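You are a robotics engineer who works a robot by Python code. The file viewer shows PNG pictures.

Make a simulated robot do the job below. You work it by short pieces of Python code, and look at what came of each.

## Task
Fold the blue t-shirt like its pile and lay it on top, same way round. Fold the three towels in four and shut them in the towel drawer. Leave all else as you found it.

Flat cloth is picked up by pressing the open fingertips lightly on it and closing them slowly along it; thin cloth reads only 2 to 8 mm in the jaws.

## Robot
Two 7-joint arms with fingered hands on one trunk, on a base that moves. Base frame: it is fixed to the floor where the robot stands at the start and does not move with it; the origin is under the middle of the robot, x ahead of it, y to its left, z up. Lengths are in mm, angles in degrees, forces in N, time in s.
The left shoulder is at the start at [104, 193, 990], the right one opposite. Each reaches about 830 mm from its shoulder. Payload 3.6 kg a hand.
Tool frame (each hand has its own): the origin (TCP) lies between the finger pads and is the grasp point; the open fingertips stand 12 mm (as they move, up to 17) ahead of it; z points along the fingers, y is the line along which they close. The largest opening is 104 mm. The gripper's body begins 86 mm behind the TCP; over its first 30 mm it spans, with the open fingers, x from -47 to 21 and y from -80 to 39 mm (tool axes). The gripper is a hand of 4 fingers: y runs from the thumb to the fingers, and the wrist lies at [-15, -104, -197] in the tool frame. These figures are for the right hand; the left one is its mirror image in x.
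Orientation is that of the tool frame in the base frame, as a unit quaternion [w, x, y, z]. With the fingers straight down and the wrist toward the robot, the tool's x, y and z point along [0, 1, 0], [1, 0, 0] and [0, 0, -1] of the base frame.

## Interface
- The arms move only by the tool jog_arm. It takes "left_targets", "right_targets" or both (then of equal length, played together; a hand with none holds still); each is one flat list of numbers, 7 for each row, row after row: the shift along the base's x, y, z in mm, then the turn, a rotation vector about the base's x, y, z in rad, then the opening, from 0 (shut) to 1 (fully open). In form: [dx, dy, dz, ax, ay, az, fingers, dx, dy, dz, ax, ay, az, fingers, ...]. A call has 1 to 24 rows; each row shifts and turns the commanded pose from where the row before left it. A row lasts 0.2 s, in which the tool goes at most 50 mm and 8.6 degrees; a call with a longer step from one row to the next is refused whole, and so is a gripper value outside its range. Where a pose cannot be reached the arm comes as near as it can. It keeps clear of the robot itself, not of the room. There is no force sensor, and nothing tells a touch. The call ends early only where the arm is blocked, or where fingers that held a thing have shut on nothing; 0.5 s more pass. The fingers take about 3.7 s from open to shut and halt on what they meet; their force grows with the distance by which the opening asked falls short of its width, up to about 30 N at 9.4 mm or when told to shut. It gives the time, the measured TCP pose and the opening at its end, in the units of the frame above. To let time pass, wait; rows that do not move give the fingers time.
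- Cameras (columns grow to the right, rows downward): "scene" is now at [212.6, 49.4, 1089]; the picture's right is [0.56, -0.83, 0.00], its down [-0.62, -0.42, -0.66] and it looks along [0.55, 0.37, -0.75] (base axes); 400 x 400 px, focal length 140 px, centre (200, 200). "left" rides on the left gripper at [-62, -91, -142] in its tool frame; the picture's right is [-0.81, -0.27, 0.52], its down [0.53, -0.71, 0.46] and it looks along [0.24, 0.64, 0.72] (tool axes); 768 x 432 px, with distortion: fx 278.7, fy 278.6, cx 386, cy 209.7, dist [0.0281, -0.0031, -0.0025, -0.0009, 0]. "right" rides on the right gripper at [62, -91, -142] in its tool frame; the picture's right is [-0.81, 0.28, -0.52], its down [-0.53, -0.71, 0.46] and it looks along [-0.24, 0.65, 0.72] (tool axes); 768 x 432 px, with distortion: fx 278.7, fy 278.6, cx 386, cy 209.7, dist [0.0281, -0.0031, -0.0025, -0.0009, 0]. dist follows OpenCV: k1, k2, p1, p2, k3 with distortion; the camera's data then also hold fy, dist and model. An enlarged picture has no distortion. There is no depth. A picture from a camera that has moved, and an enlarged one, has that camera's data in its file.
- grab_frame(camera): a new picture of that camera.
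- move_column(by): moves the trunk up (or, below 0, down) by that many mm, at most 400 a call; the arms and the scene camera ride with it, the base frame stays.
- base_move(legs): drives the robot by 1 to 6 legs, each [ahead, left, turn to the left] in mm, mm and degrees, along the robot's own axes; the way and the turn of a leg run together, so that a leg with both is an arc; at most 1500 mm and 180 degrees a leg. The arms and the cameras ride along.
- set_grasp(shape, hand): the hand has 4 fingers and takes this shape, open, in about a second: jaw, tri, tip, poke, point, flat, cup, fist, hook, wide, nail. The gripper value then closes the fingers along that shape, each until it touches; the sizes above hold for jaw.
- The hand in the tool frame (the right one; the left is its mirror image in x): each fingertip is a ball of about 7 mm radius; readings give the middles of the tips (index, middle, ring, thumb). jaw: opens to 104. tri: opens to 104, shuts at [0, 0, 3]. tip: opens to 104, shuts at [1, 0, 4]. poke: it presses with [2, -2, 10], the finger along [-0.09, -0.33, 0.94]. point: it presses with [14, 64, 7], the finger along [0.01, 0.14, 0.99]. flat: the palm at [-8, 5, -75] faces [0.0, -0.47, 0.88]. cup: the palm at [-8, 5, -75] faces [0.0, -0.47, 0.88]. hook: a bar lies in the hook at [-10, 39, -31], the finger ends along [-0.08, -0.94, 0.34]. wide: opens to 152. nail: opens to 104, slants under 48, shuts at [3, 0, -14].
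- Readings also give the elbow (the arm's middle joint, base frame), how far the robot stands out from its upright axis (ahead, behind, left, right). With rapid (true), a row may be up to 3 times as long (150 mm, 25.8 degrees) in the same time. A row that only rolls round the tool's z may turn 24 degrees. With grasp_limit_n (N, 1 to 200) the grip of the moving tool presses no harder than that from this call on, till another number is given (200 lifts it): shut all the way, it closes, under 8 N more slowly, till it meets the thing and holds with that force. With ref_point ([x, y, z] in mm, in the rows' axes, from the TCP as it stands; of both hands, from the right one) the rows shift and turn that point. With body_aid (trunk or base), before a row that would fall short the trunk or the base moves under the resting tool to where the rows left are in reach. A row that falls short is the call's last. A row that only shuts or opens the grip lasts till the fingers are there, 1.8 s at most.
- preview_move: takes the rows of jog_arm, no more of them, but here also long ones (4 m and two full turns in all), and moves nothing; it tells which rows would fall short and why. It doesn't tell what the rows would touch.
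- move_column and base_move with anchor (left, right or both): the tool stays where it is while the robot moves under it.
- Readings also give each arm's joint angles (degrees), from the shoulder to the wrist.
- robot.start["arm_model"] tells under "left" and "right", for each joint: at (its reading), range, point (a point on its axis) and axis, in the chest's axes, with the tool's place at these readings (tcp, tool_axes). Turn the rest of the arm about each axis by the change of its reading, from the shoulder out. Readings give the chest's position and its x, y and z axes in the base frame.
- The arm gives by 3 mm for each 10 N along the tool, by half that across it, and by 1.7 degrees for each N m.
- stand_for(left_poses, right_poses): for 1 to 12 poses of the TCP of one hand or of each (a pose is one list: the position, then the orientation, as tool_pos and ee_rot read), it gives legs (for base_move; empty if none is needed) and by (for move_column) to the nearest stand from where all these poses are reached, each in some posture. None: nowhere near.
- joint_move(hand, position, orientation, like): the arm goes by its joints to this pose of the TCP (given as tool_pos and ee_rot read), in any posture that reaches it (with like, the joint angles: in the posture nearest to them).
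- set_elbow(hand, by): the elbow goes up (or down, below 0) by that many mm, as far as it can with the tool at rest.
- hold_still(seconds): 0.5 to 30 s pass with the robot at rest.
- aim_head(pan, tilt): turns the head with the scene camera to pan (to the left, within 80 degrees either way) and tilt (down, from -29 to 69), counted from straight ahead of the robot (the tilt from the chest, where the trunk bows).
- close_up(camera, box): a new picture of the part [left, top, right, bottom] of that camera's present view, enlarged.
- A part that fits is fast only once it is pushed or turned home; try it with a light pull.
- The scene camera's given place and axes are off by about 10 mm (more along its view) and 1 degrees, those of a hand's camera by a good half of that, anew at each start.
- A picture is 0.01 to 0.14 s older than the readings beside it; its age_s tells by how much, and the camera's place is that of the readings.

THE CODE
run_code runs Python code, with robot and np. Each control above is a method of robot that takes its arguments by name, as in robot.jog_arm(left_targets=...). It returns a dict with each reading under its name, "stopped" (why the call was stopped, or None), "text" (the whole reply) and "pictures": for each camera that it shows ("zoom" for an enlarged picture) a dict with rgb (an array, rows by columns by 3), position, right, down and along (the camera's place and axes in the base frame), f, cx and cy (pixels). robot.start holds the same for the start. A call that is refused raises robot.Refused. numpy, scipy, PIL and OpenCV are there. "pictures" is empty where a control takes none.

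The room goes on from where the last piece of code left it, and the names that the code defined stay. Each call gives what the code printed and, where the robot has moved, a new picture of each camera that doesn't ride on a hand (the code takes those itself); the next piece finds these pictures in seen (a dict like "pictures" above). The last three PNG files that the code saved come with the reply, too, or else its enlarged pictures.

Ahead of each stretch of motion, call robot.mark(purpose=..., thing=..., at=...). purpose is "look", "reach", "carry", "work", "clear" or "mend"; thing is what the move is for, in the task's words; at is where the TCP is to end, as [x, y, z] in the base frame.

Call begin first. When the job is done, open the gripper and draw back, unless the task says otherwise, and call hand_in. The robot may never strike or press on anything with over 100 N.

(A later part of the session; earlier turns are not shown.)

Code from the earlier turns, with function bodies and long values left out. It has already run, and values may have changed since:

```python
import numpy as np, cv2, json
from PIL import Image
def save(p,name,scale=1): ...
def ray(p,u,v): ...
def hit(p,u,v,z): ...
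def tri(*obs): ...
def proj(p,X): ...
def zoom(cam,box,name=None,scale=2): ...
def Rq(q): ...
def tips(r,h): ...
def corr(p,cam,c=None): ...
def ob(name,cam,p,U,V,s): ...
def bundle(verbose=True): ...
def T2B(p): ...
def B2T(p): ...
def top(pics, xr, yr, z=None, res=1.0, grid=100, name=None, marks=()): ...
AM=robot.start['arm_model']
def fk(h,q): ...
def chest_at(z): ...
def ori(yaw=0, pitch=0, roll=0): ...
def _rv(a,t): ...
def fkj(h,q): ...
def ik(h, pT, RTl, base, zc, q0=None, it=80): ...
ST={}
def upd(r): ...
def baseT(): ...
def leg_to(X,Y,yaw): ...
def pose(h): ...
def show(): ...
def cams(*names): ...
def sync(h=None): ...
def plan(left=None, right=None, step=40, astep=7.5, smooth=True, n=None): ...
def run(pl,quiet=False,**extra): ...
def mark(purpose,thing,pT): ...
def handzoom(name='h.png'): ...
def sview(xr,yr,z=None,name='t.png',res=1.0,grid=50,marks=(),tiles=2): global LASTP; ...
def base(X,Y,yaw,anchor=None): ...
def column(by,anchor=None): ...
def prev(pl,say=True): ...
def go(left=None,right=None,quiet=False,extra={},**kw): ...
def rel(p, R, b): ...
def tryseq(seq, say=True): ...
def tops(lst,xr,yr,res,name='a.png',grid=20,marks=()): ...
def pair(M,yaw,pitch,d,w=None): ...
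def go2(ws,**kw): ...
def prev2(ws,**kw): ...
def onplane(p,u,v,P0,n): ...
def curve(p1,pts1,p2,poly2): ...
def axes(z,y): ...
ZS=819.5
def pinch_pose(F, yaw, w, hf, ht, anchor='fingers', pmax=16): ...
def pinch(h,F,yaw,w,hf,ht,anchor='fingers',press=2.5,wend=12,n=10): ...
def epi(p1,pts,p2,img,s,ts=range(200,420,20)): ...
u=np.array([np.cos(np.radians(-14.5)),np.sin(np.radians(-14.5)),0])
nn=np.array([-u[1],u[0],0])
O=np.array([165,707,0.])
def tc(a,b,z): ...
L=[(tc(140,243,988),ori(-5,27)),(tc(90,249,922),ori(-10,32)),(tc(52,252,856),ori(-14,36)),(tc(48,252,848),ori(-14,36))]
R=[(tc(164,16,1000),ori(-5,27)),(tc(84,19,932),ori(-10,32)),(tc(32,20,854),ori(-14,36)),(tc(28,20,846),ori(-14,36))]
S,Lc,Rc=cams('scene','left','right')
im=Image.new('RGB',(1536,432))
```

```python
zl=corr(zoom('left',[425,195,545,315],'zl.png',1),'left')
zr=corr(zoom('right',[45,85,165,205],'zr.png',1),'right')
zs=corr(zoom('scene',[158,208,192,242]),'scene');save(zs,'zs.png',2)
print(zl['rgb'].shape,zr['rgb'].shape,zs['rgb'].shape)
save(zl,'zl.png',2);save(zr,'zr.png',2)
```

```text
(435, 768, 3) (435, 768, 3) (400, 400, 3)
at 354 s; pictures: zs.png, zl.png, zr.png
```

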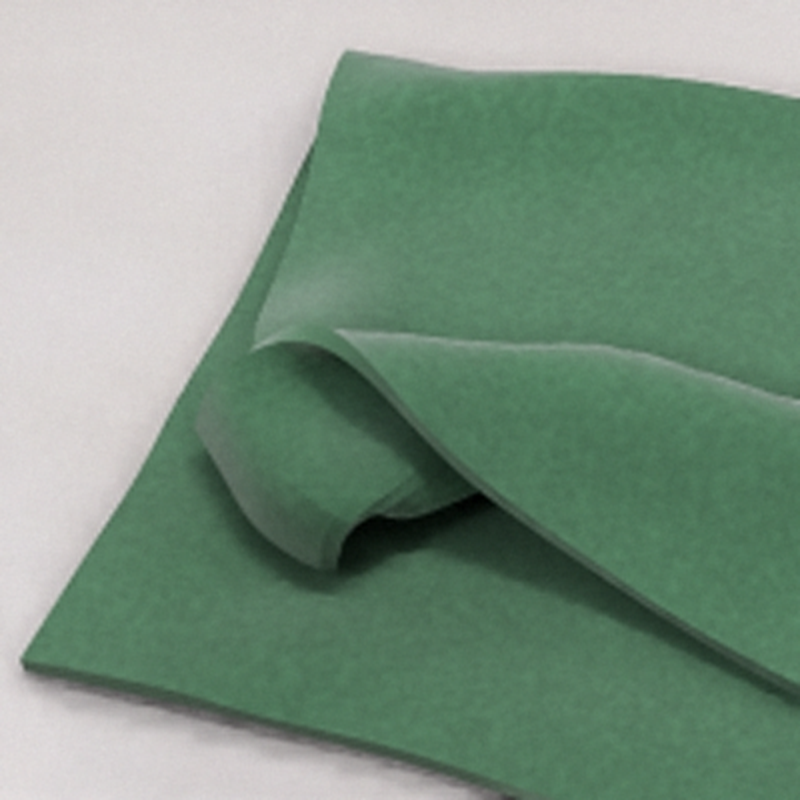

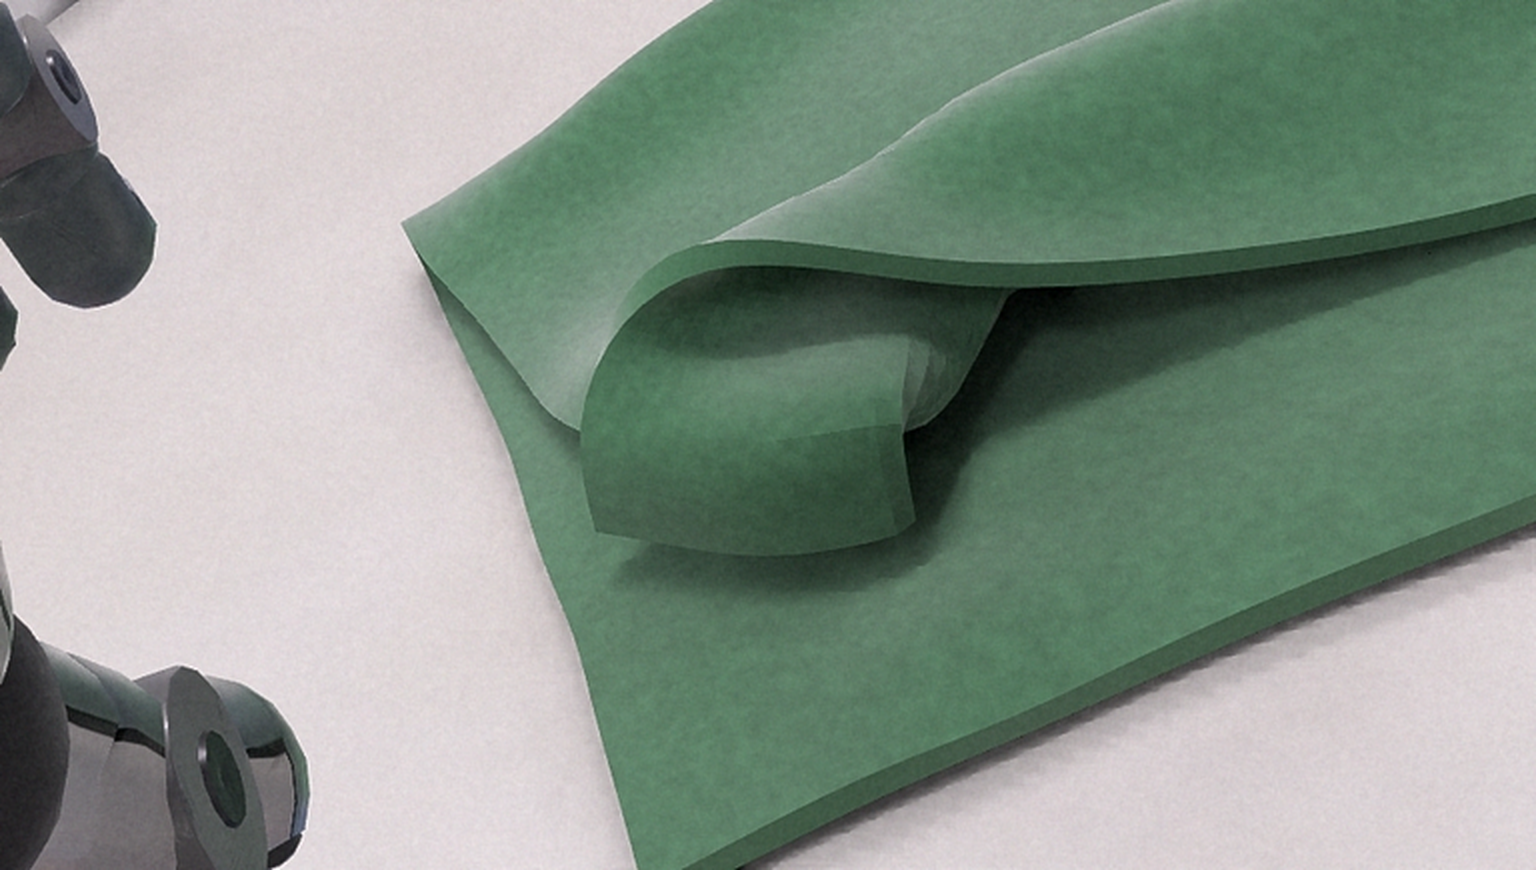

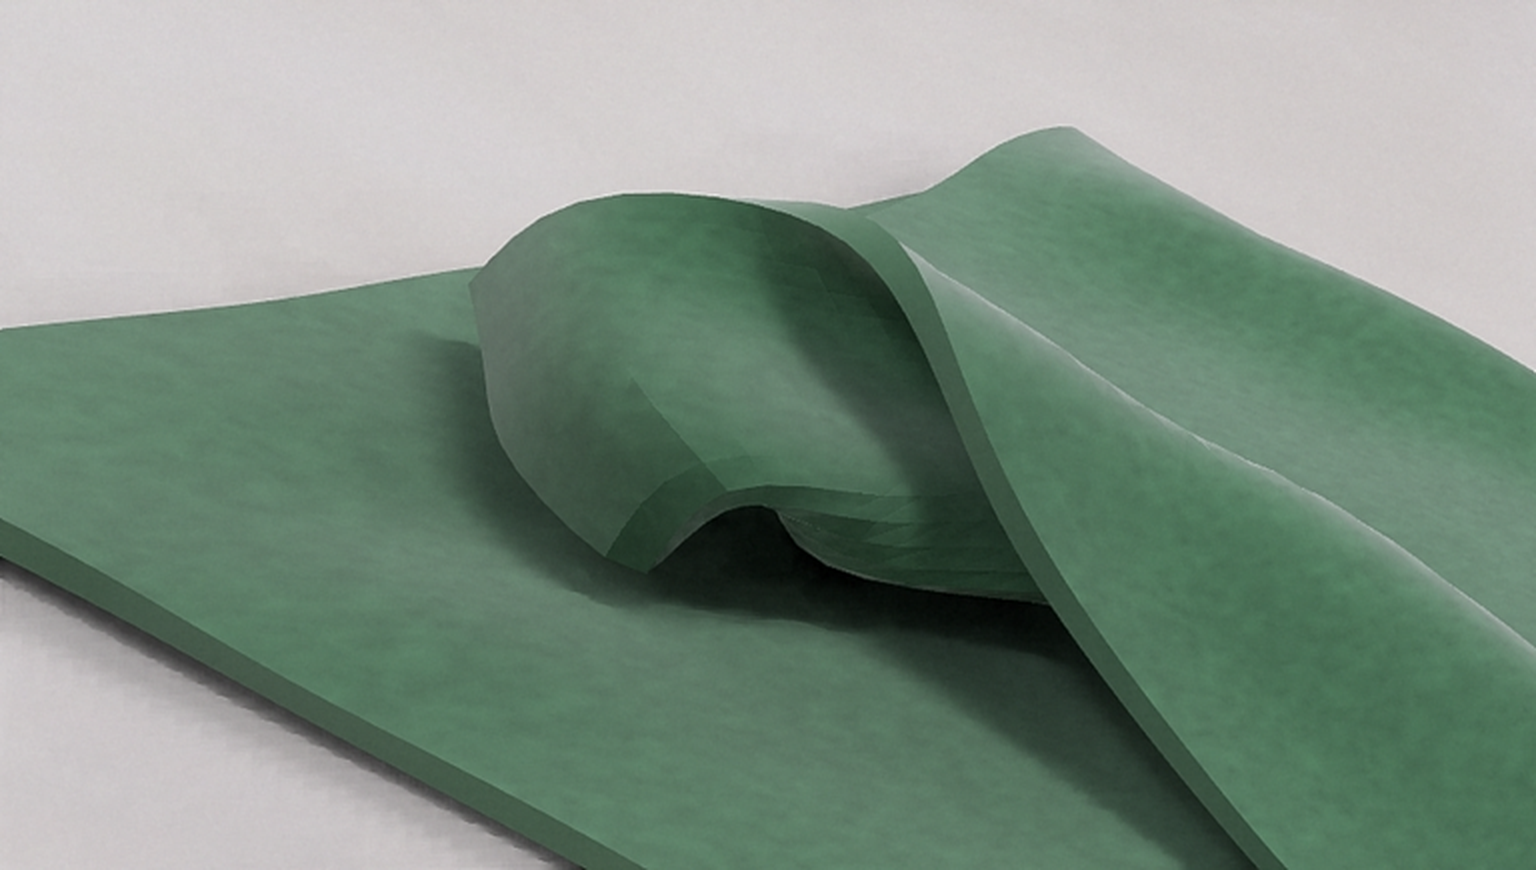

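```python
def T3(*o):
    X,e=tri(*[(p,u/2,v/2) for p,u,v in o]);return X,e
print('C',T3((zl,596,531),(zr,470,288),(zs,197,420)))
print('K',T3((zl,914,521),(zr,648,572),(zs,338,570)))
print('K2',T3((zl,900,425),(zr,727,492),(zs,352,520)))
print('foldL',T3((zl,402,224),(zr,1070,127),(zs,347,52)))
print('LL',hit(zs,23/2,660/2,ZS+4))
```

```text
C (array([679.3, 888.8, 832.4]), [0.4, 0.5, 0.5])
K (array([661.9, 839.8, 827.4]), [0.8, 0.9, 1.2])
K2 (array([664.1, 835. , 843.6]), [0.3, 0.4, 0.4])
foldL (array([793.9, 924.7, 834.7]), [0.7, 0.3, 0.4])
LL [614.03756624 889.99943215 823.5       ]
at 354 s; pictures: none, as the robot has not moved
```

```python
for nme,X in dict(C=[679.3,888.8,832.4],K=[661.9,839.8,827.4],K2=[664.1,835,843.6],F=[793.9,924.7,834.7],LL=[614,890,823.5]).items(): print(nme,B2T(np.array(X)).round())
pr=np.array([(470,288),(520,232),(600,198),(680,194),(780,208),(860,250),(910,320),(960,450),(1030,575),(1120,700),(1250,860)])/2
pl_=np.array([(583,440),(592,380),(640,310),(720,268),(800,266),(900,280),(1050,287),(1250,265)])/2
print(curve(zl,pl_,zr,pr))
print(curve(zl,np.array([(680,550),(770,556),(850,545)])/2,zr,np.array([(470,288),(490,410),(520,480),(610,555),(648,572)])/2))
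```

```text
C [299. 963. 832.]
K [263. 926. 827.]
K2 [263. 921. 844.]
F [418. 948. 835.]
LL [240. 992. 823.]
[[299. 956. 849.]
 [301. 949. 855.]
 [298. 937. 863.]
 [275. 928. 876.]
 [247. 925. 888.]
 [222. 923. 896.]
 [199. 917. 901.]
 [256. 867. 835.]]
[[287. 955. 829.]
 [274. 945. 829.]
 [266. 936. 829.]]
at 354 s; pictures: none, as the robot has not moved
```

```python
print(B2T(zl['position']).round(),B2T(zr['position']).round(),B2T(zs['position']).round())
print('side',curve(zl,np.array([(440,275),(480,315),(545,408),(578,430)])/2,zs,np.array([(347,52),(318,130),(285,230),(256,320),(255,345),(270,370)])/2))
print('rim',curve(zl,np.array([(583,440),(592,380),(640,310),(720,268),(800,266),(900,280),(1050,287),(1250,265)])/2,zs,np.array([(197,420),(215,385),(250,350),(290,338),(330,350),(380,400),(430,455),(490,505),(600,580),(800,700)])/2))
print('rim2',curve(zr,np.array([(520,232),(600,198),(680,194),(780,208),(860,255),(905,320),(955,450),(1030,575)])/2,zs,np.array([(197,420),(215,385),(250,350),(290,338),(330,350),(380,400),(430,455),(490,505),(600,580),(800,700)])/2))
```

```text
[  22.  986. 1051.] [ -18.  818. 1043.] [-187.  776. 1420.]
side [[392. 950. 834.]
 [365. 951. 838.]
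 [333. 954. 834.]
 [319. 953. 836.]]
rim [[310. 955. 840.]
 [299. 949. 856.]
 [257. 944. 890.]
 [288. 925. 867.]
 [280. 916. 864.]
 [273. 906. 856.]
 [265. 891. 846.]
 [253. 869. 837.]]
rim2 [[295. 958. 845.]
 [295. 952. 854.]
 [299. 946. 858.]
 [296. 936. 864.]
 [286. 923. 868.]
 [275. 914. 869.]
 [267. 903. 859.]
 [260. 890. 851.]]
at 354 s; pictures: none, as the robot has not moved
```

```python
mark('mend','green towel',[296,948,853])
go(left=[([260,968,935],ori(-5,10),38),([296,948,885],ori(0,0),36)],step=28)
zl=corr(zoom('left',[320,190,500,320],'zl.png',2),'left')
zr=corr(zoom('right',[20,60,200,210],'zr.png',2),'right')
print(B2T(tips(ST,'left')).round())
```

```text
left [296.9 948.  885. ] err [ 0.9 -0.  -0. ] w 35.2 tipz [4.2, 3.6, 0.0, 3.7] q [ 61.  28. -65.  70.  32. -54.  46.]
[[322. 942. 881.]
 [321. 959. 881.]
 [322. 975. 885.]
 [270. 948. 881.]]
at 356 s; pictures: scene, zl.png, zr.png
```

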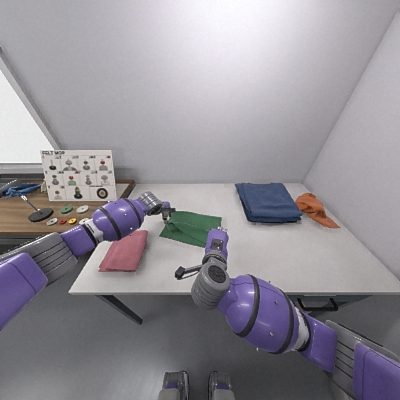

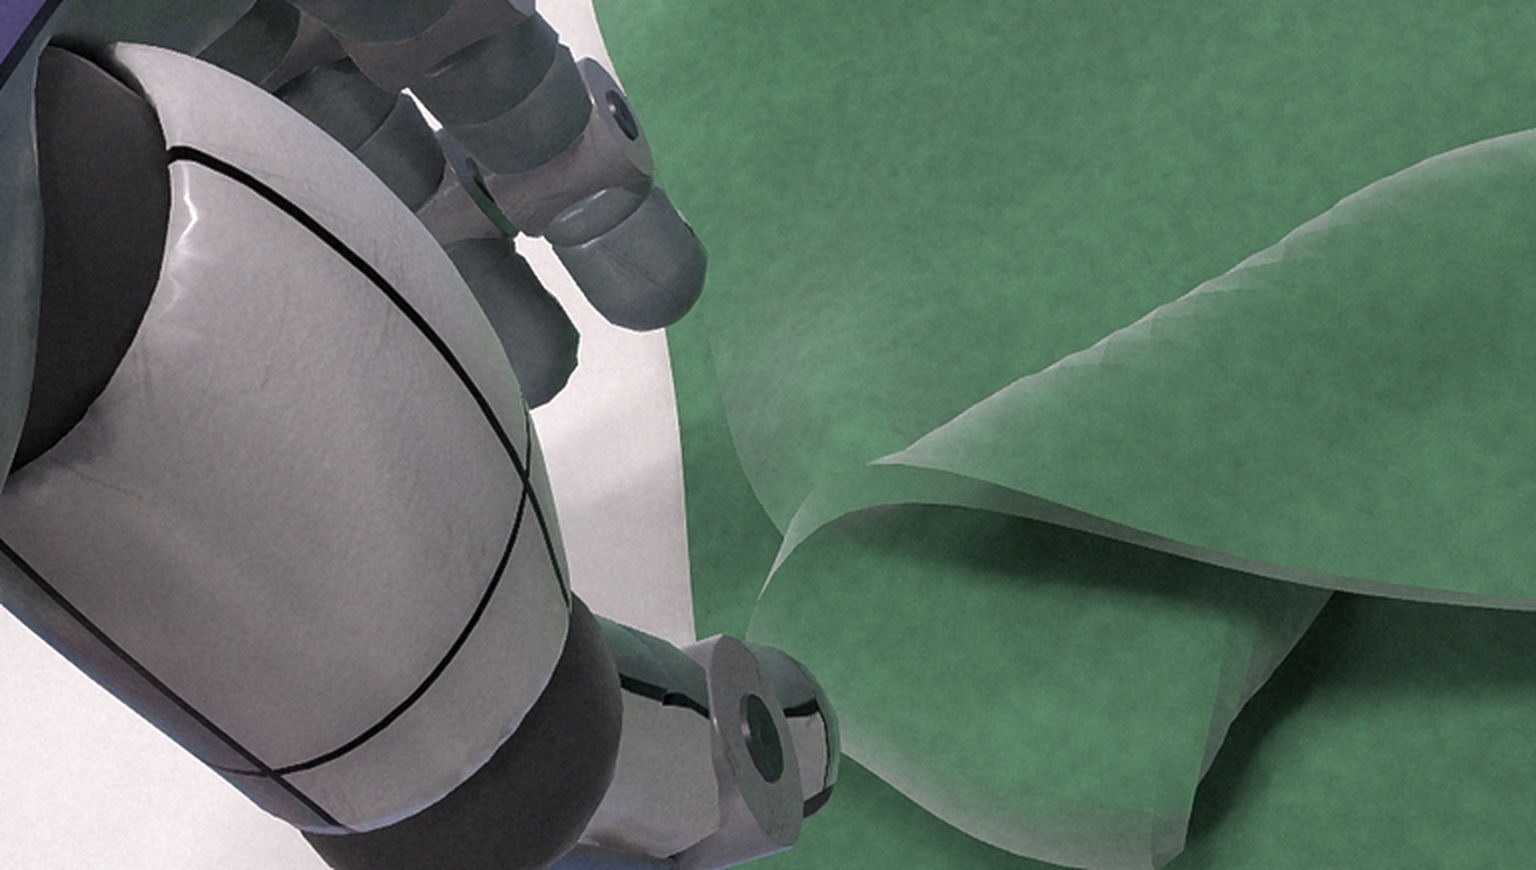

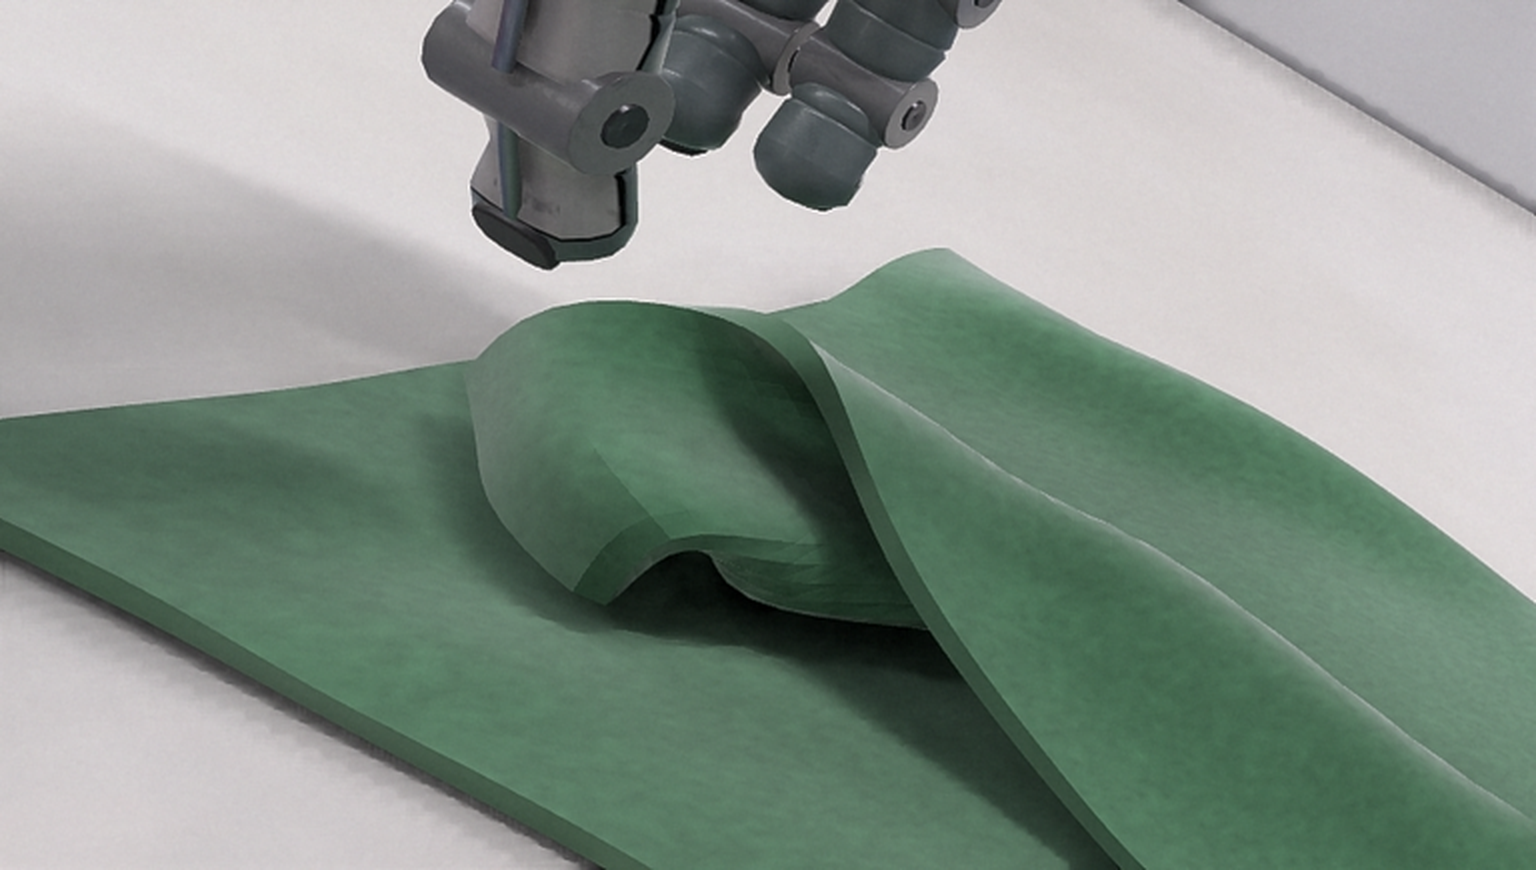

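```python
go(left=[([296,946,853],None,36)],n=3,quiet=True)
go(left=[([296,946,850],None,16),([296,946,849],None,0)],n=7,quiet=True)
go(left=[(None,None,0)],n=2)
zl=corr(zoom('left',[330,190,510,320],'zl.png',1.5),'left')
zr=corr(zoom('right',[20,60,200,210],'zr.png',1.5),'right')
```

```text
left [296.5 946.6 848.4] err [ 0.5  0.6 -0.6] w 1.5 tipz [5.4, 2.6, 0.0, 0.5] q [ 59.  26. -66.  63.  30. -48.  46.]
at 361 s; pictures: scene, zl.png, zr.png
```

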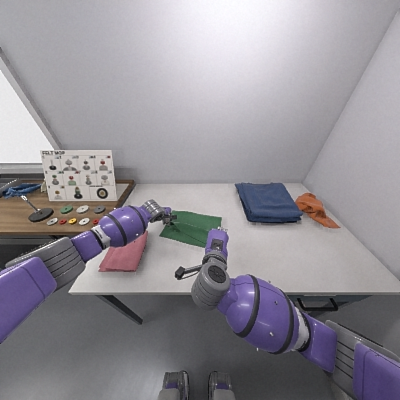

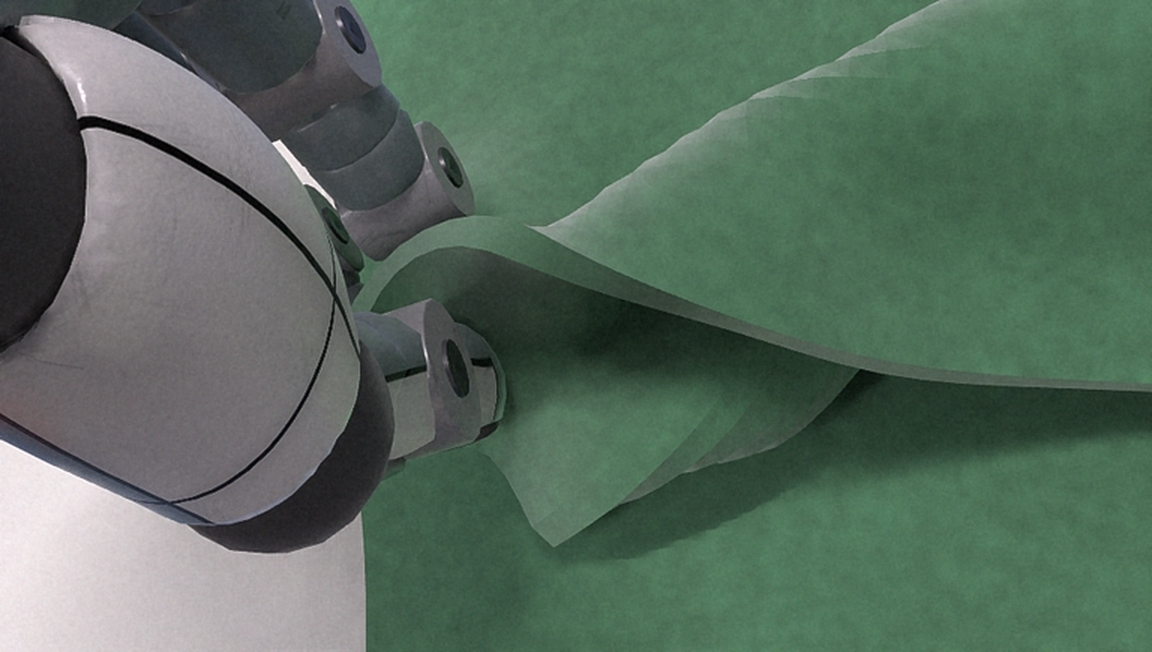

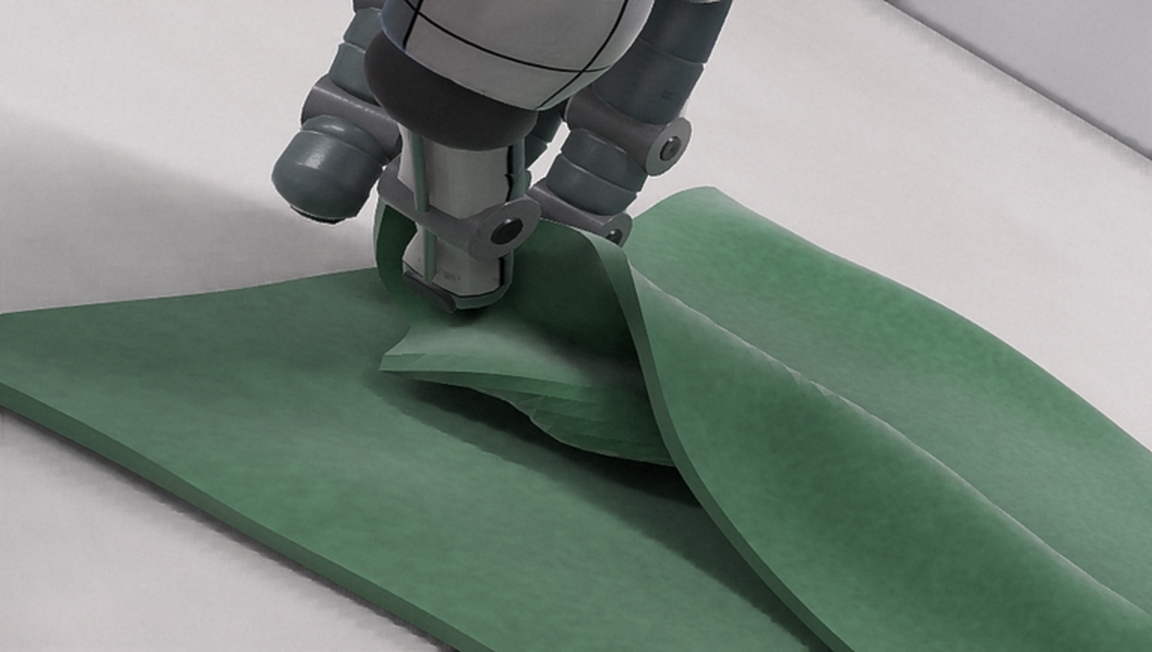

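```python
mark('mend','green towel',[258,957,915])
go(left=[([288,948,885],ori(-3,6)),([258,955,915],ori(-10,22))],step=14)
zl=corr(zoom('left',[300,150,620,400],'zl.png',1.5),'left')
zr=corr(zoom('right',[0,0,330,300],'zr.png',1.5),'right')
zs=corr(zoom('scene',[145,190,225,270]),'scene');save(zs,'zs.png',2)
```

```text
left [259.  955.1 914.7] err [ 1.   0.1 -0.3] w 0.8 tipz [4.5, 2.6, 0.0, 1.1] q [ 45.  43. -60.  94.   3. -40.  61.]
at 363 s; pictures: scene, zl.png, zr.png, zs.png
```

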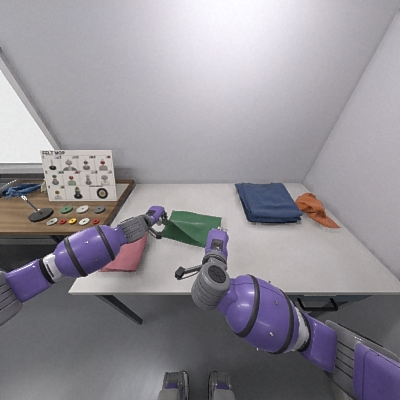

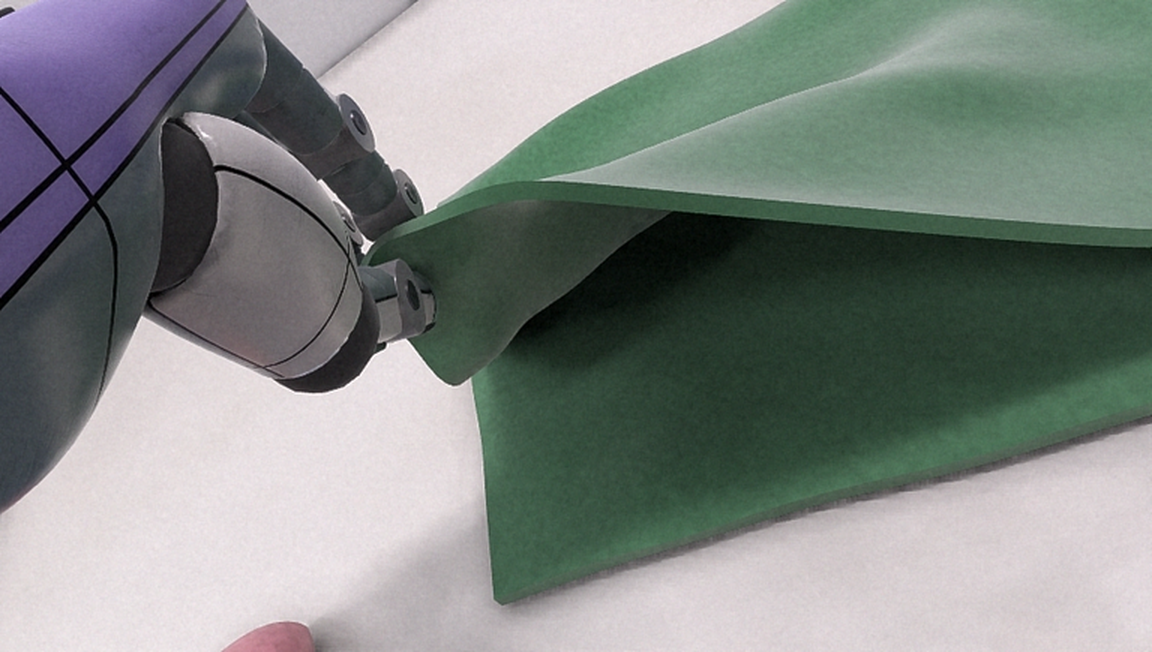

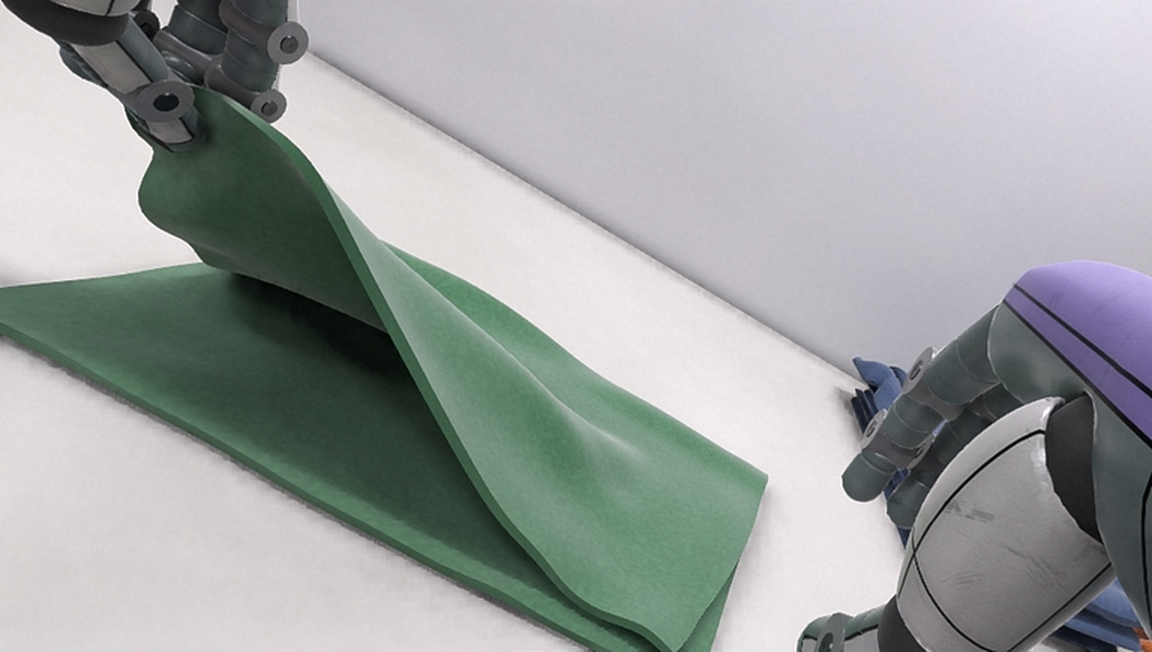

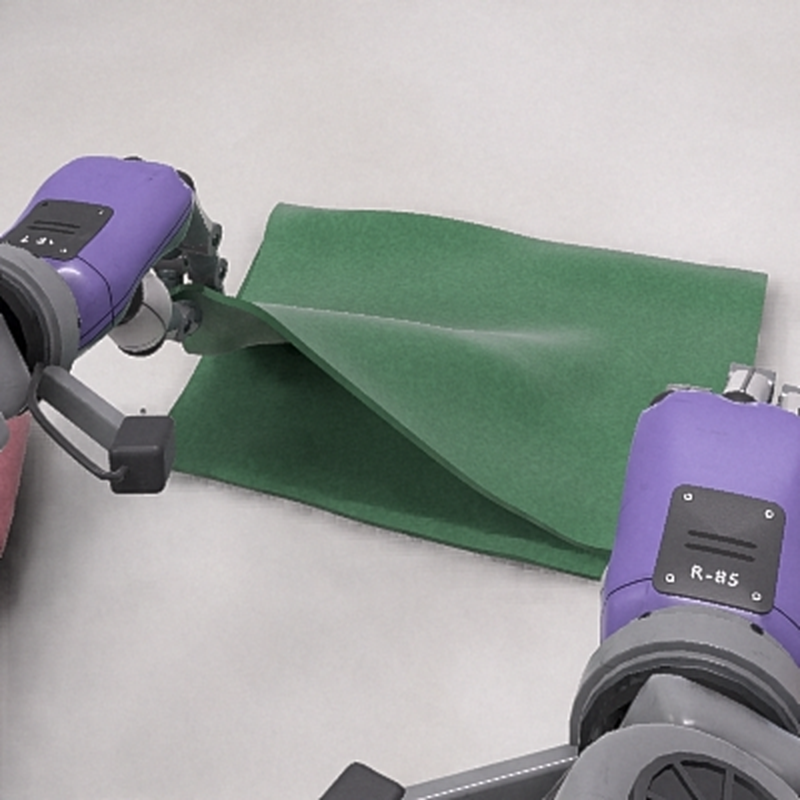

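```python
go(left=[([240,966,885],ori(-14,32)),([236,971,847],ori(-14,40))],step=14,quiet=True)
go(left=[([237,971,849],None,26)],n=4,quiet=True)
mark('clear','green towel',[185,1000,950])
go(left=[([200,982,853],None,28),([175,992,890],None,34),([185,1000,950],ori(-14,28),40)],step=22)
zl=corr(zoom('left',[380,80,768,380],'zl.png',1.5),'left')
zr=corr(zoom('right',[0,50,380,340],'zr.png',1.5),'right')
sview((80,520),(600,1080),res=0.7)
```

```text
left [ 185.6 1000.4  949.6] err [ 0.6  0.4 -0.4] w 39.5 tipz [3.7, 4.5, 0.1, 3.4] q [ 28.  59. -49. 113.  -6. -33.  67.]
at 369 s; pictures: scene, zl.png, zr.png, t.png
```

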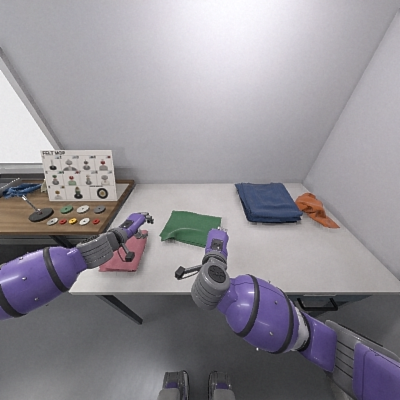

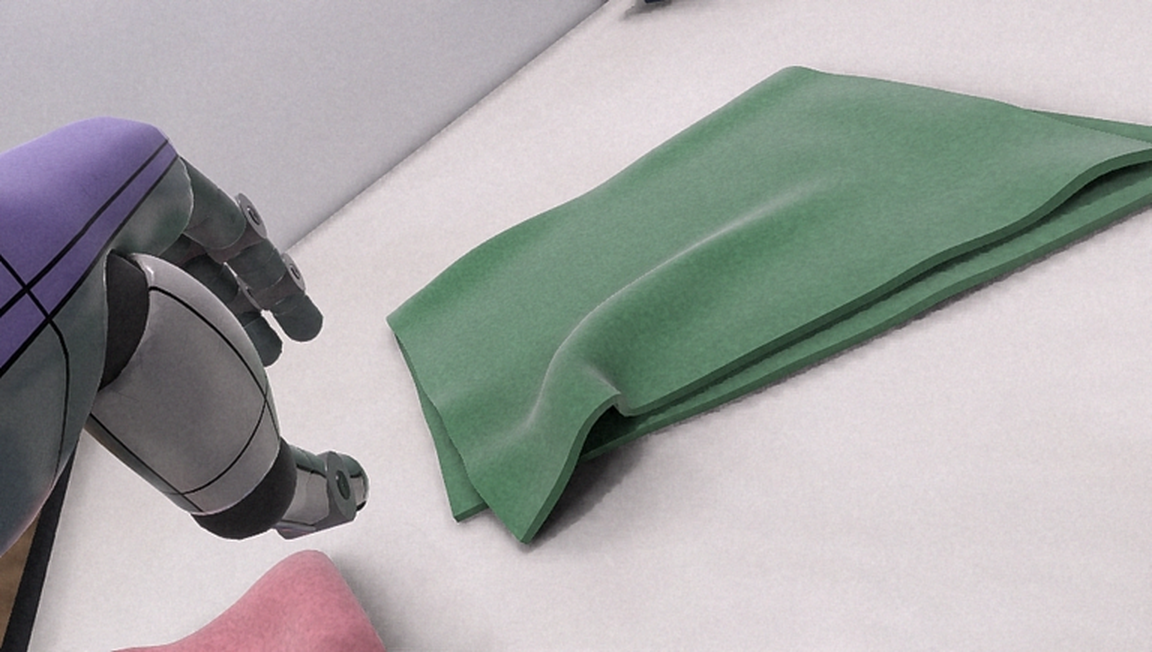

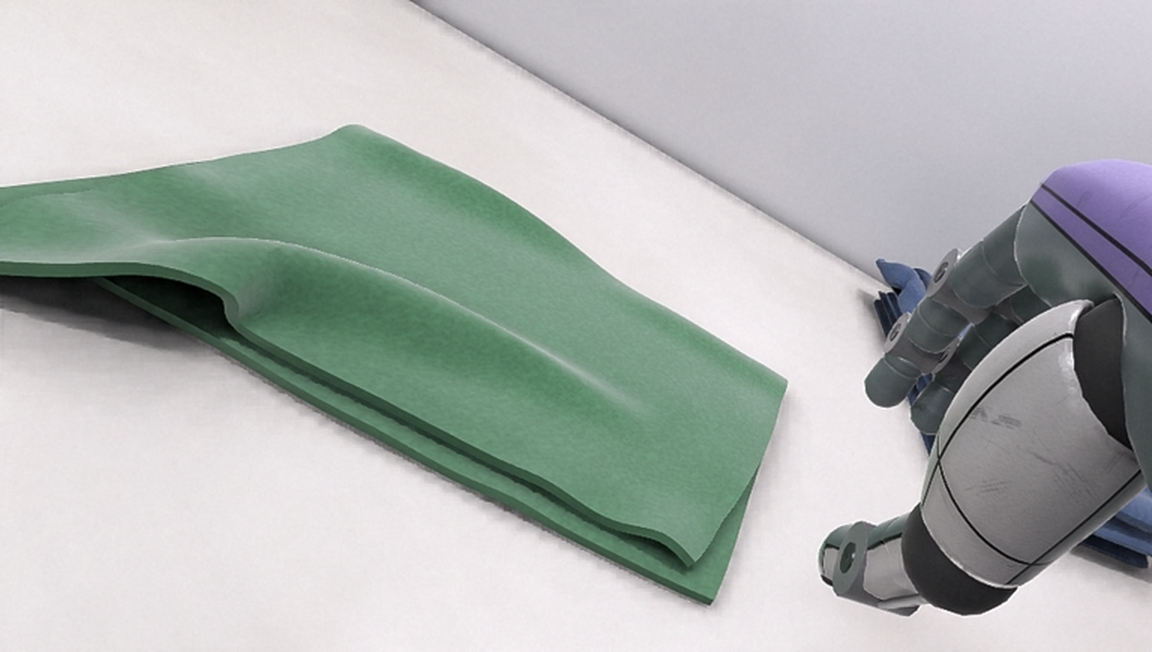

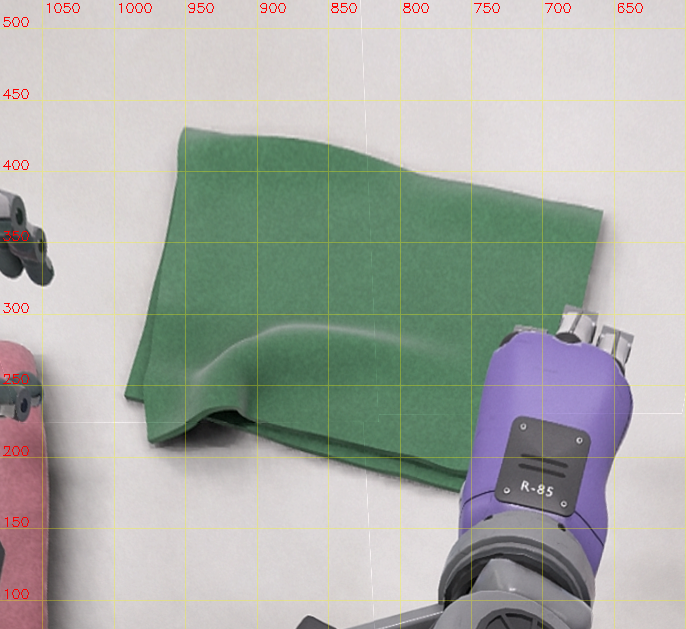

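```python
zr=corr(zoom('right',[200,130,400,340]),'right');save(zr,'zr.png',1.5)
zs=corr(zoom('scene',[150,195,235,280]),'scene')
top([zr,corr(cams('right')[0],'right')][::-1],(130,400),(620,800),z=ZS+6,res=0.4,grid=20,name='t.png')
yw=-13.3;u=np.array([np.cos(np.radians(yw)),np.sin(np.radians(yw)),0]);nn=np.array([-u[1],u[0],0]);O=np.array([165,707,0.])
print(AM['left']['range'])
for B in [(-160,800,0),(-160,850,-10),(-175,870,-13),(-160,760,0)]:
  for zc in (1308,1200):
    print(B,zc)
    for b,z,p in [(20,835,0),(160,945,15),(283,853,30)]:
        print('  ',b,'R',ik('right',tc(162,b,z),ori(yw+90,-p),B,zc),'L',ik('left',tc(36,b,z),ori(yw-90,p),B,zc))
```

```text
[[-66.0, 170.0], [-23.0, 147.0], [-147.0, 147.0], [2.0, 144.0], [-164.0, 164.0], [-115.0, 115.0], [-172.0, 172.0]]
(-160, 800, 0) 1308
   20 R (0.0, array([ 49.,  26., -48.,  64.,  79., -61., -64.]), array([  52.,  488., 1096.])) L (0.0, array([ 51.,  14., -69.,  76.,  74., -61., -57.]), array([  66., 1040., 1082.]))
   160 R (0.0, array([ 75.,   8., -72.,  57.,  75., -69., -34.]), array([ 141.,  589., 1186.])) L (0.0, array([ 50.,  35., -50.,  87., 100., -73., -73.]), array([  41., 1153., 1114.]))
   283 R (113.1, array([ 71., -17., -68.,  18.,  52., -61., -38.]), array([ 109.,  749., 1196.])) L (0.0, array([  55.,   22.,  -33.,   23.,  102.,  -99., -123.]), array([  79., 1094., 1115.]))
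(-160, 800, 0) 1200
   20 R (0.0, array([ 70.,  43., -54.,  96.,  81., -64., -40.]), array([  86.,  412., 1027.])) L (0.0, array([ 78.,  23., -74., 104.,  74., -65., -32.]), array([ 143., 1087., 1012.]))
   160 R (0.0, array([105.,  19., -78.,  83.,  84., -75., -15.]), array([ 203.,  533., 1137.])) L (0.0, array([ 73.,  46., -50., 110., 106., -72., -53.]), array([  88., 1200., 1045.]))
   283 R (70.0, array([101., -22., -75.,  13.,  69., -75., -37.]), array([ 175.,  750., 1127.])) L (0.0, array([ 55.,  45., -32.,  79., 118., -89., -92.]), array([  39., 1200.,  999.]))
(-160, 850, -10) 1308
   20 R (0.0, array([ 57.,  16., -51.,  47.,  82., -66., -78.]), array([  42.,  552., 1113.])) L (0.0, array([ 49.,  16., -66.,  79.,  69., -58., -49.]), array([  99., 1063., 1077.]))
   160 R (0.0, array([ 77.,   0., -73.,  46.,  78., -70., -46.]), array([ 111.,  635., 1195.])) L (0.0, array([ 43.,  40., -44.,  95.,  96., -68., -65.]), array([  70., 1191., 1104.]))
   283 R (165.5, array([ 70., -19., -70.,  18.,  53., -62., -43.]), array([  94.,  754., 1190.])) L (0.0, array([  36.,   33.,  -25.,   53.,  108.,  -89., -108.]), array([  54., 1170., 1077.]))
(-160, 850, -10) 1200
   20 R (0.0, array([ 77.,  35., -59.,  86.,  86., -68., -50.]), array([  58.,  456., 1032.])) L (0.0, array([ 75.,  26., -71., 107.,  69., -64., -23.]), array([ 180., 1098., 1007.]))
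   160 R (0.0, array([105.,  11., -79.,  76.,  87., -76., -25.]), array([ 166.,  562., 1139.])) L (0.0, array([ 65.,  51., -43., 118., 101., -67., -45.]), array([ 124., 1229., 1041.]))
   283 R (121.5, array([101., -22., -78.,  14.,  72., -75., -41.]), array([ 160.,  744., 1123.])) L (0.0, array([ 38.,  48., -15.,  91., 115., -83., -86.]), array([  46., 1238.,  986.]))
(-175, 870, -13) 1308
   20 R (0.0, array([ 65.,   6., -47.,  24.,  82., -68., -92.]), array([  51.,  608., 1143.])) L (0.0, array([ 51.,  15., -65.,  74.,  70., -57., -49.]), array([  99., 1062., 1081.]))
   160 R (0.0, array([ 79.,  -8., -71.,  30.,  80., -71., -57.]), array([  91.,  684., 1209.])) L (0.0, array([ 43.,  39., -43.,  93.,  95., -67., -64.]), array([  74., 1196., 1103.]))
   283 R (178.0, array([ 71., -18., -71.,  18.,  53., -61., -45.]), array([  73.,  761., 1191.])) L (0.0, array([  35.,   33.,  -22.,   53.,  106.,  -88., -107.]), array([  54., 1177., 1075.]))
(-175, 870, -13) 1200
   20 R (0.0, array([ 80.,  30., -60.,  77.,  88., -70., -57.]), array([  46.,  485., 1037.])) L (0.0, array([ 76.,  25., -70., 103.,  69., -64., -24.]), array([ 180., 1098., 1009.]))
   160 R (0.0, array([106.,   7., -78.,  68.,  88., -77., -32.]), array([ 142.,  587., 1141.])) L (0.0, array([ 65.,  51., -42., 116., 100., -67., -44.]), array([ 130., 1232., 1040.]))
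   283 R (122.7, array([101., -22., -74.,   7.,  69., -73., -47.]), array([ 139.,  747., 1122.])) L (0.0, array([ 37.,  47., -13.,  91., 114., -82., -85.]), array([  48., 1245.,  982.]))
(-160, 760, 0) 1308
   20 R (0.0, array([ 51.,  23., -51.,  64.,  76., -59., -59.]), array([  60.,  467., 1094.])) L (0.0, array([ 50.,  20., -67.,  80.,  76., -62., -59.]), array([  56., 1032., 1081.]))
   160 R (0.0, array([ 77.,   2., -73.,  50.,  75., -68., -34.]), array([ 143.,  587., 1191.])) L (0.0, array([ 49.,  39., -48.,  86., 103., -76., -77.]), array([  30., 1132., 1120.]))
   283 R (156.9, array([ 71., -18., -68.,  18.,  51., -60., -34.]), array([ 108.,  709., 1193.])) L (6.1, array([  59.,   21.,  -17.,   11.,   83., -104., -130.]), array([  93., 1056., 1134.]))
(-160, 760, 0) 1200
   20 R (0.0, array([ 72.,  39., -57.,  96.,  77., -63., -34.]), array([ 101.,  392., 1023.])) L (0.0, array([ 76.,  29., -72., 108.,  77., -66., -35.]), array([ 128., 1081., 1014.]))
   160 R (0.0, array([105.,  12., -79.,  78.,  83., -75., -13.]), array([ 210.,  529., 1138.])) L (0.0, array([ 70.,  51., -46., 110., 110., -75., -59.]), array([  68., 1180., 1052.]))
   283 R (78.4, array([102., -22., -71.,   5.,  65., -72., -38.]), array([ 174.,  710., 1120.])) L (0.0, array([ 56.,  47., -32.,  74., 121., -93., -96.]), array([  37., 1172., 1012.]))
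at 369 s; pictures: zr.png, t.png
```

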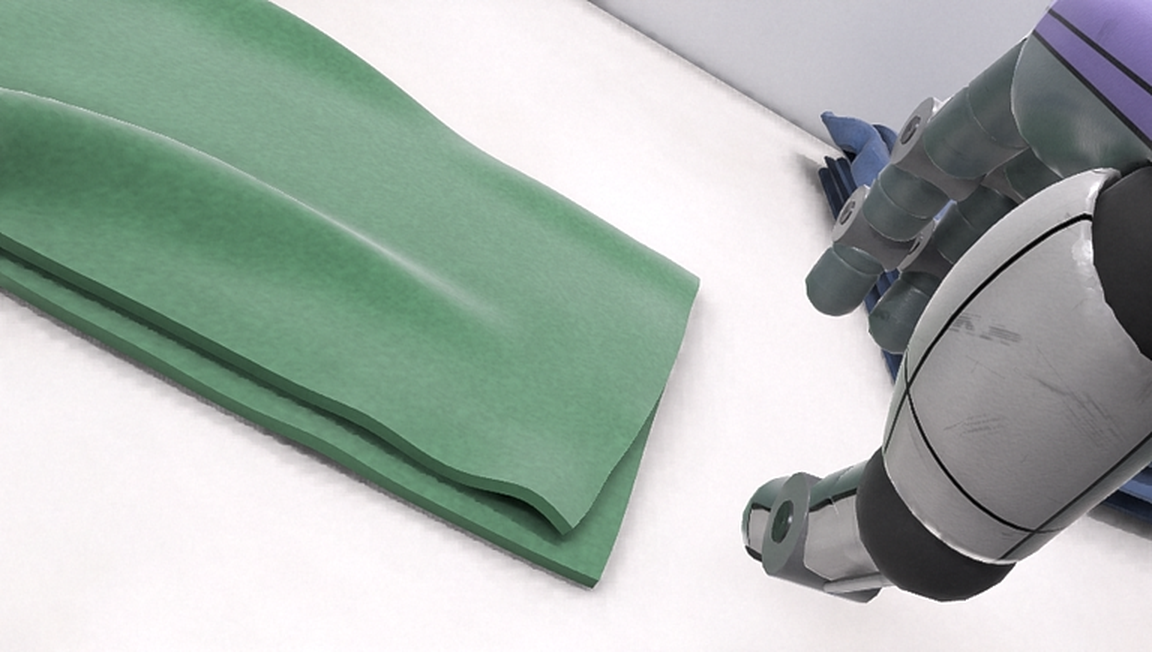

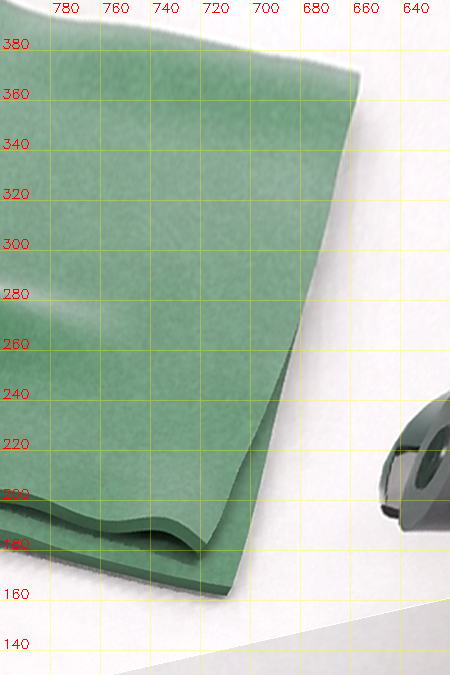

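```python
res=[]
for swap in (0,1):
  aR,aL=(162,40) if not swap else (40,162)
  for Y in (780,830,880,930):
    for yaw in (-13,0,12):
      for zc in (1308,1230):
        B=(-165,Y,yaw);e=[]
        for b,z,p,dy in [(15,835,0,0),(283,853,25,15)]:
            e.append(ik('right',tc(aR,b,z),ori(yw+90-dy,-p),B,zc,it=50)[0]);e.append(ik('left',tc(aL,b,z),ori(yw-90+dy,p),B,zc,it=50)[0])
        res.append((max(e),swap,B,zc,e))
res.sort(key=lambda r:r[0])
for r in res[:20]: print(r)
```

```text
(0.0, 0, (-165, 780, 12), 1230, [0.0, 0.0, 0.0, 0.0])
(0.0, 0, (-165, 830, 0), 1230, [0.0, 0.0, 0.0, 0.0])
(0.0, 0, (-165, 830, 12), 1230, [0.0, 0.0, 0.0, 0.0])
(0.0, 0, (-165, 880, 0), 1230, [0.0, 0.0, 0.0, 0.0])
(0.0, 0, (-165, 880, 12), 1230, [0.0, 0.0, 0.0, 0.0])
(0.0, 0, (-165, 930, 0), 1230, [0.0, 0.0, 0.0, 0.0])
(0.0, 0, (-165, 930, 12), 1230, [0.0, 0.0, 0.0, 0.0])
(0.0, 1, (-165, 780, 0), 1230, [0.0, 0.0, 0.0, 0.0])
(0.0, 1, (-165, 830, -13), 1230, [0.0, 0.0, 0.0, 0.0])
(0.0, 1, (-165, 830, 0), 1230, [0.0, 0.0, 0.0, 0.0])
(0.0, 1, (-165, 880, -13), 1230, [0.0, 0.0, 0.0, 0.0])
(0.0, 1, (-165, 880, 0), 1230, [0.0, 0.0, 0.0, 0.0])
(0.0, 1, (-165, 930, -13), 1230, [0.0, 0.0, 0.0, 0.0])
(1.8, 0, (-165, 880, 12), 1308, [0.0, 0.0, 1.8, 0.0])
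(6.6, 1, (-165, 780, 12), 1230, [0.0, 0.0, 0.0, 6.6])
(9.7, 1, (-165, 880, -13), 1308, [0.0, 9.7, 0.0, 0.0])
(13.5, 0, (-165, 930, -13), 1230, [0.0, 0.0, 13.5, 0.0])
(17.0, 0, (-165, 930, 0), 1308, [0.0, 0.0, 17.0, 0.0])
(18.4, 0, (-165, 830, 12), 1308, [0.0, 0.0, 18.4, 0.0])
(29.8, 0, (-165, 880, 0), 1308, [0.0, 0.0, 29.8, 0.0])
at 369 s; pictures: none, as the robot has not moved
```

```python
FR=tc(160,41,0)[:2];FL=tc(42,45,0)[:2]
pR,RR_=pinch_pose(FR,yw+90,42,828.5,820);pL,RL_=pinch_pose(FL,yw-90,46,820,828.5,'thumb')
print(pR,pL)
mark('reach','green towel',pL)
base(-165,880,0)
pl=plan(left=[(pL+[20,120,140],ori(yw-40,10),46),(pL+[0,0,125],RL_,46)],right=[(pR+[-20,20,135],ori(yw+45,10),42),(pR+[0,0,125],RR_,42)],step=35)
prev(pl)
```

```text
[323.63837181 682.58576589 834.44801499] [209.30433072 711.8512928  834.47774075]
left [ 312.9 1089.7  949. ] y [ 0.86 -0.21  0.47] z [ 0.46 -0.11 -0.88] w 39.5 q [ 28.  59. -48. 113.  -6. -33.  68.] el [ -81. 1328. 1140.]
right [237.2 815.9 959.7] y [ 0.86 -0.2   0.47] z [ 0.46 -0.11 -0.88] w 39.5 q [ 27.  25. -63. 122. -36. -92.  73.] el [ -53.  580. 1029.]
base [-1.682e+02  8.804e+02  4.000e-01] chest z 1308.5 t 370.8
15 rows every row is in reach
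at 371 s; pictures: scene
```

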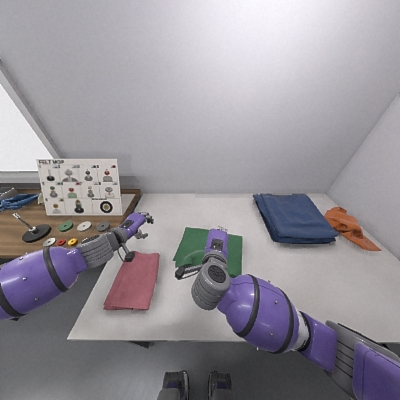

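```python
run(pl,True)
column(-80)
S,Lc,Rc=cams('scene','left','right')
im=Image.new('RGB',(1536,432));im.paste(Image.fromarray(Lc['rgb']),(0,0));im.paste(Image.fromarray(Rc['rgb']),(768,0));im.save('h.png')
top([corr(Lc,'left')],(130,420),(620,900),z=ZS+6,res=0.5,grid=20,name='t1.png');top([corr(Rc,'right')],(130,420),(620,900),z=ZS+6,res=0.5,grid=20,name='t2.png')
a,b=Image.open('t1.png'),Image.open('t2.png');im=Image.new('RGB',(a.width*2,a.height));im.paste(a,(0,0));im.paste(b,(a.width,0));im.save('t.png')
import os;os.remove('t1.png');os.remove('t2.png')
```

```text
(np.float64(1225.3), np.float64(40.41477915881003), np.float64(23.578178478201835))
left [209.1 711.4 881.7] y [-0.22 -0.97 -0.12] z [ 0.03  0.11 -0.99] w 45.0 q [ 75.   1. -68.  89.  64. -79. -29.] el [ 142. 1052. 1032.]
right [323.8 682.2 880.6] y [0.22 0.96 0.18] z [ 0.04  0.18 -0.98] w 41.5 q [ 53.  46. -28.  89.  93. -73. -62.] el [  27.  472. 1034.]
base [-1.678e+02  8.807e+02  4.000e-01] chest z 1225.3 t 375.7
at 376 s; pictures: scene, h.png, t.png
```

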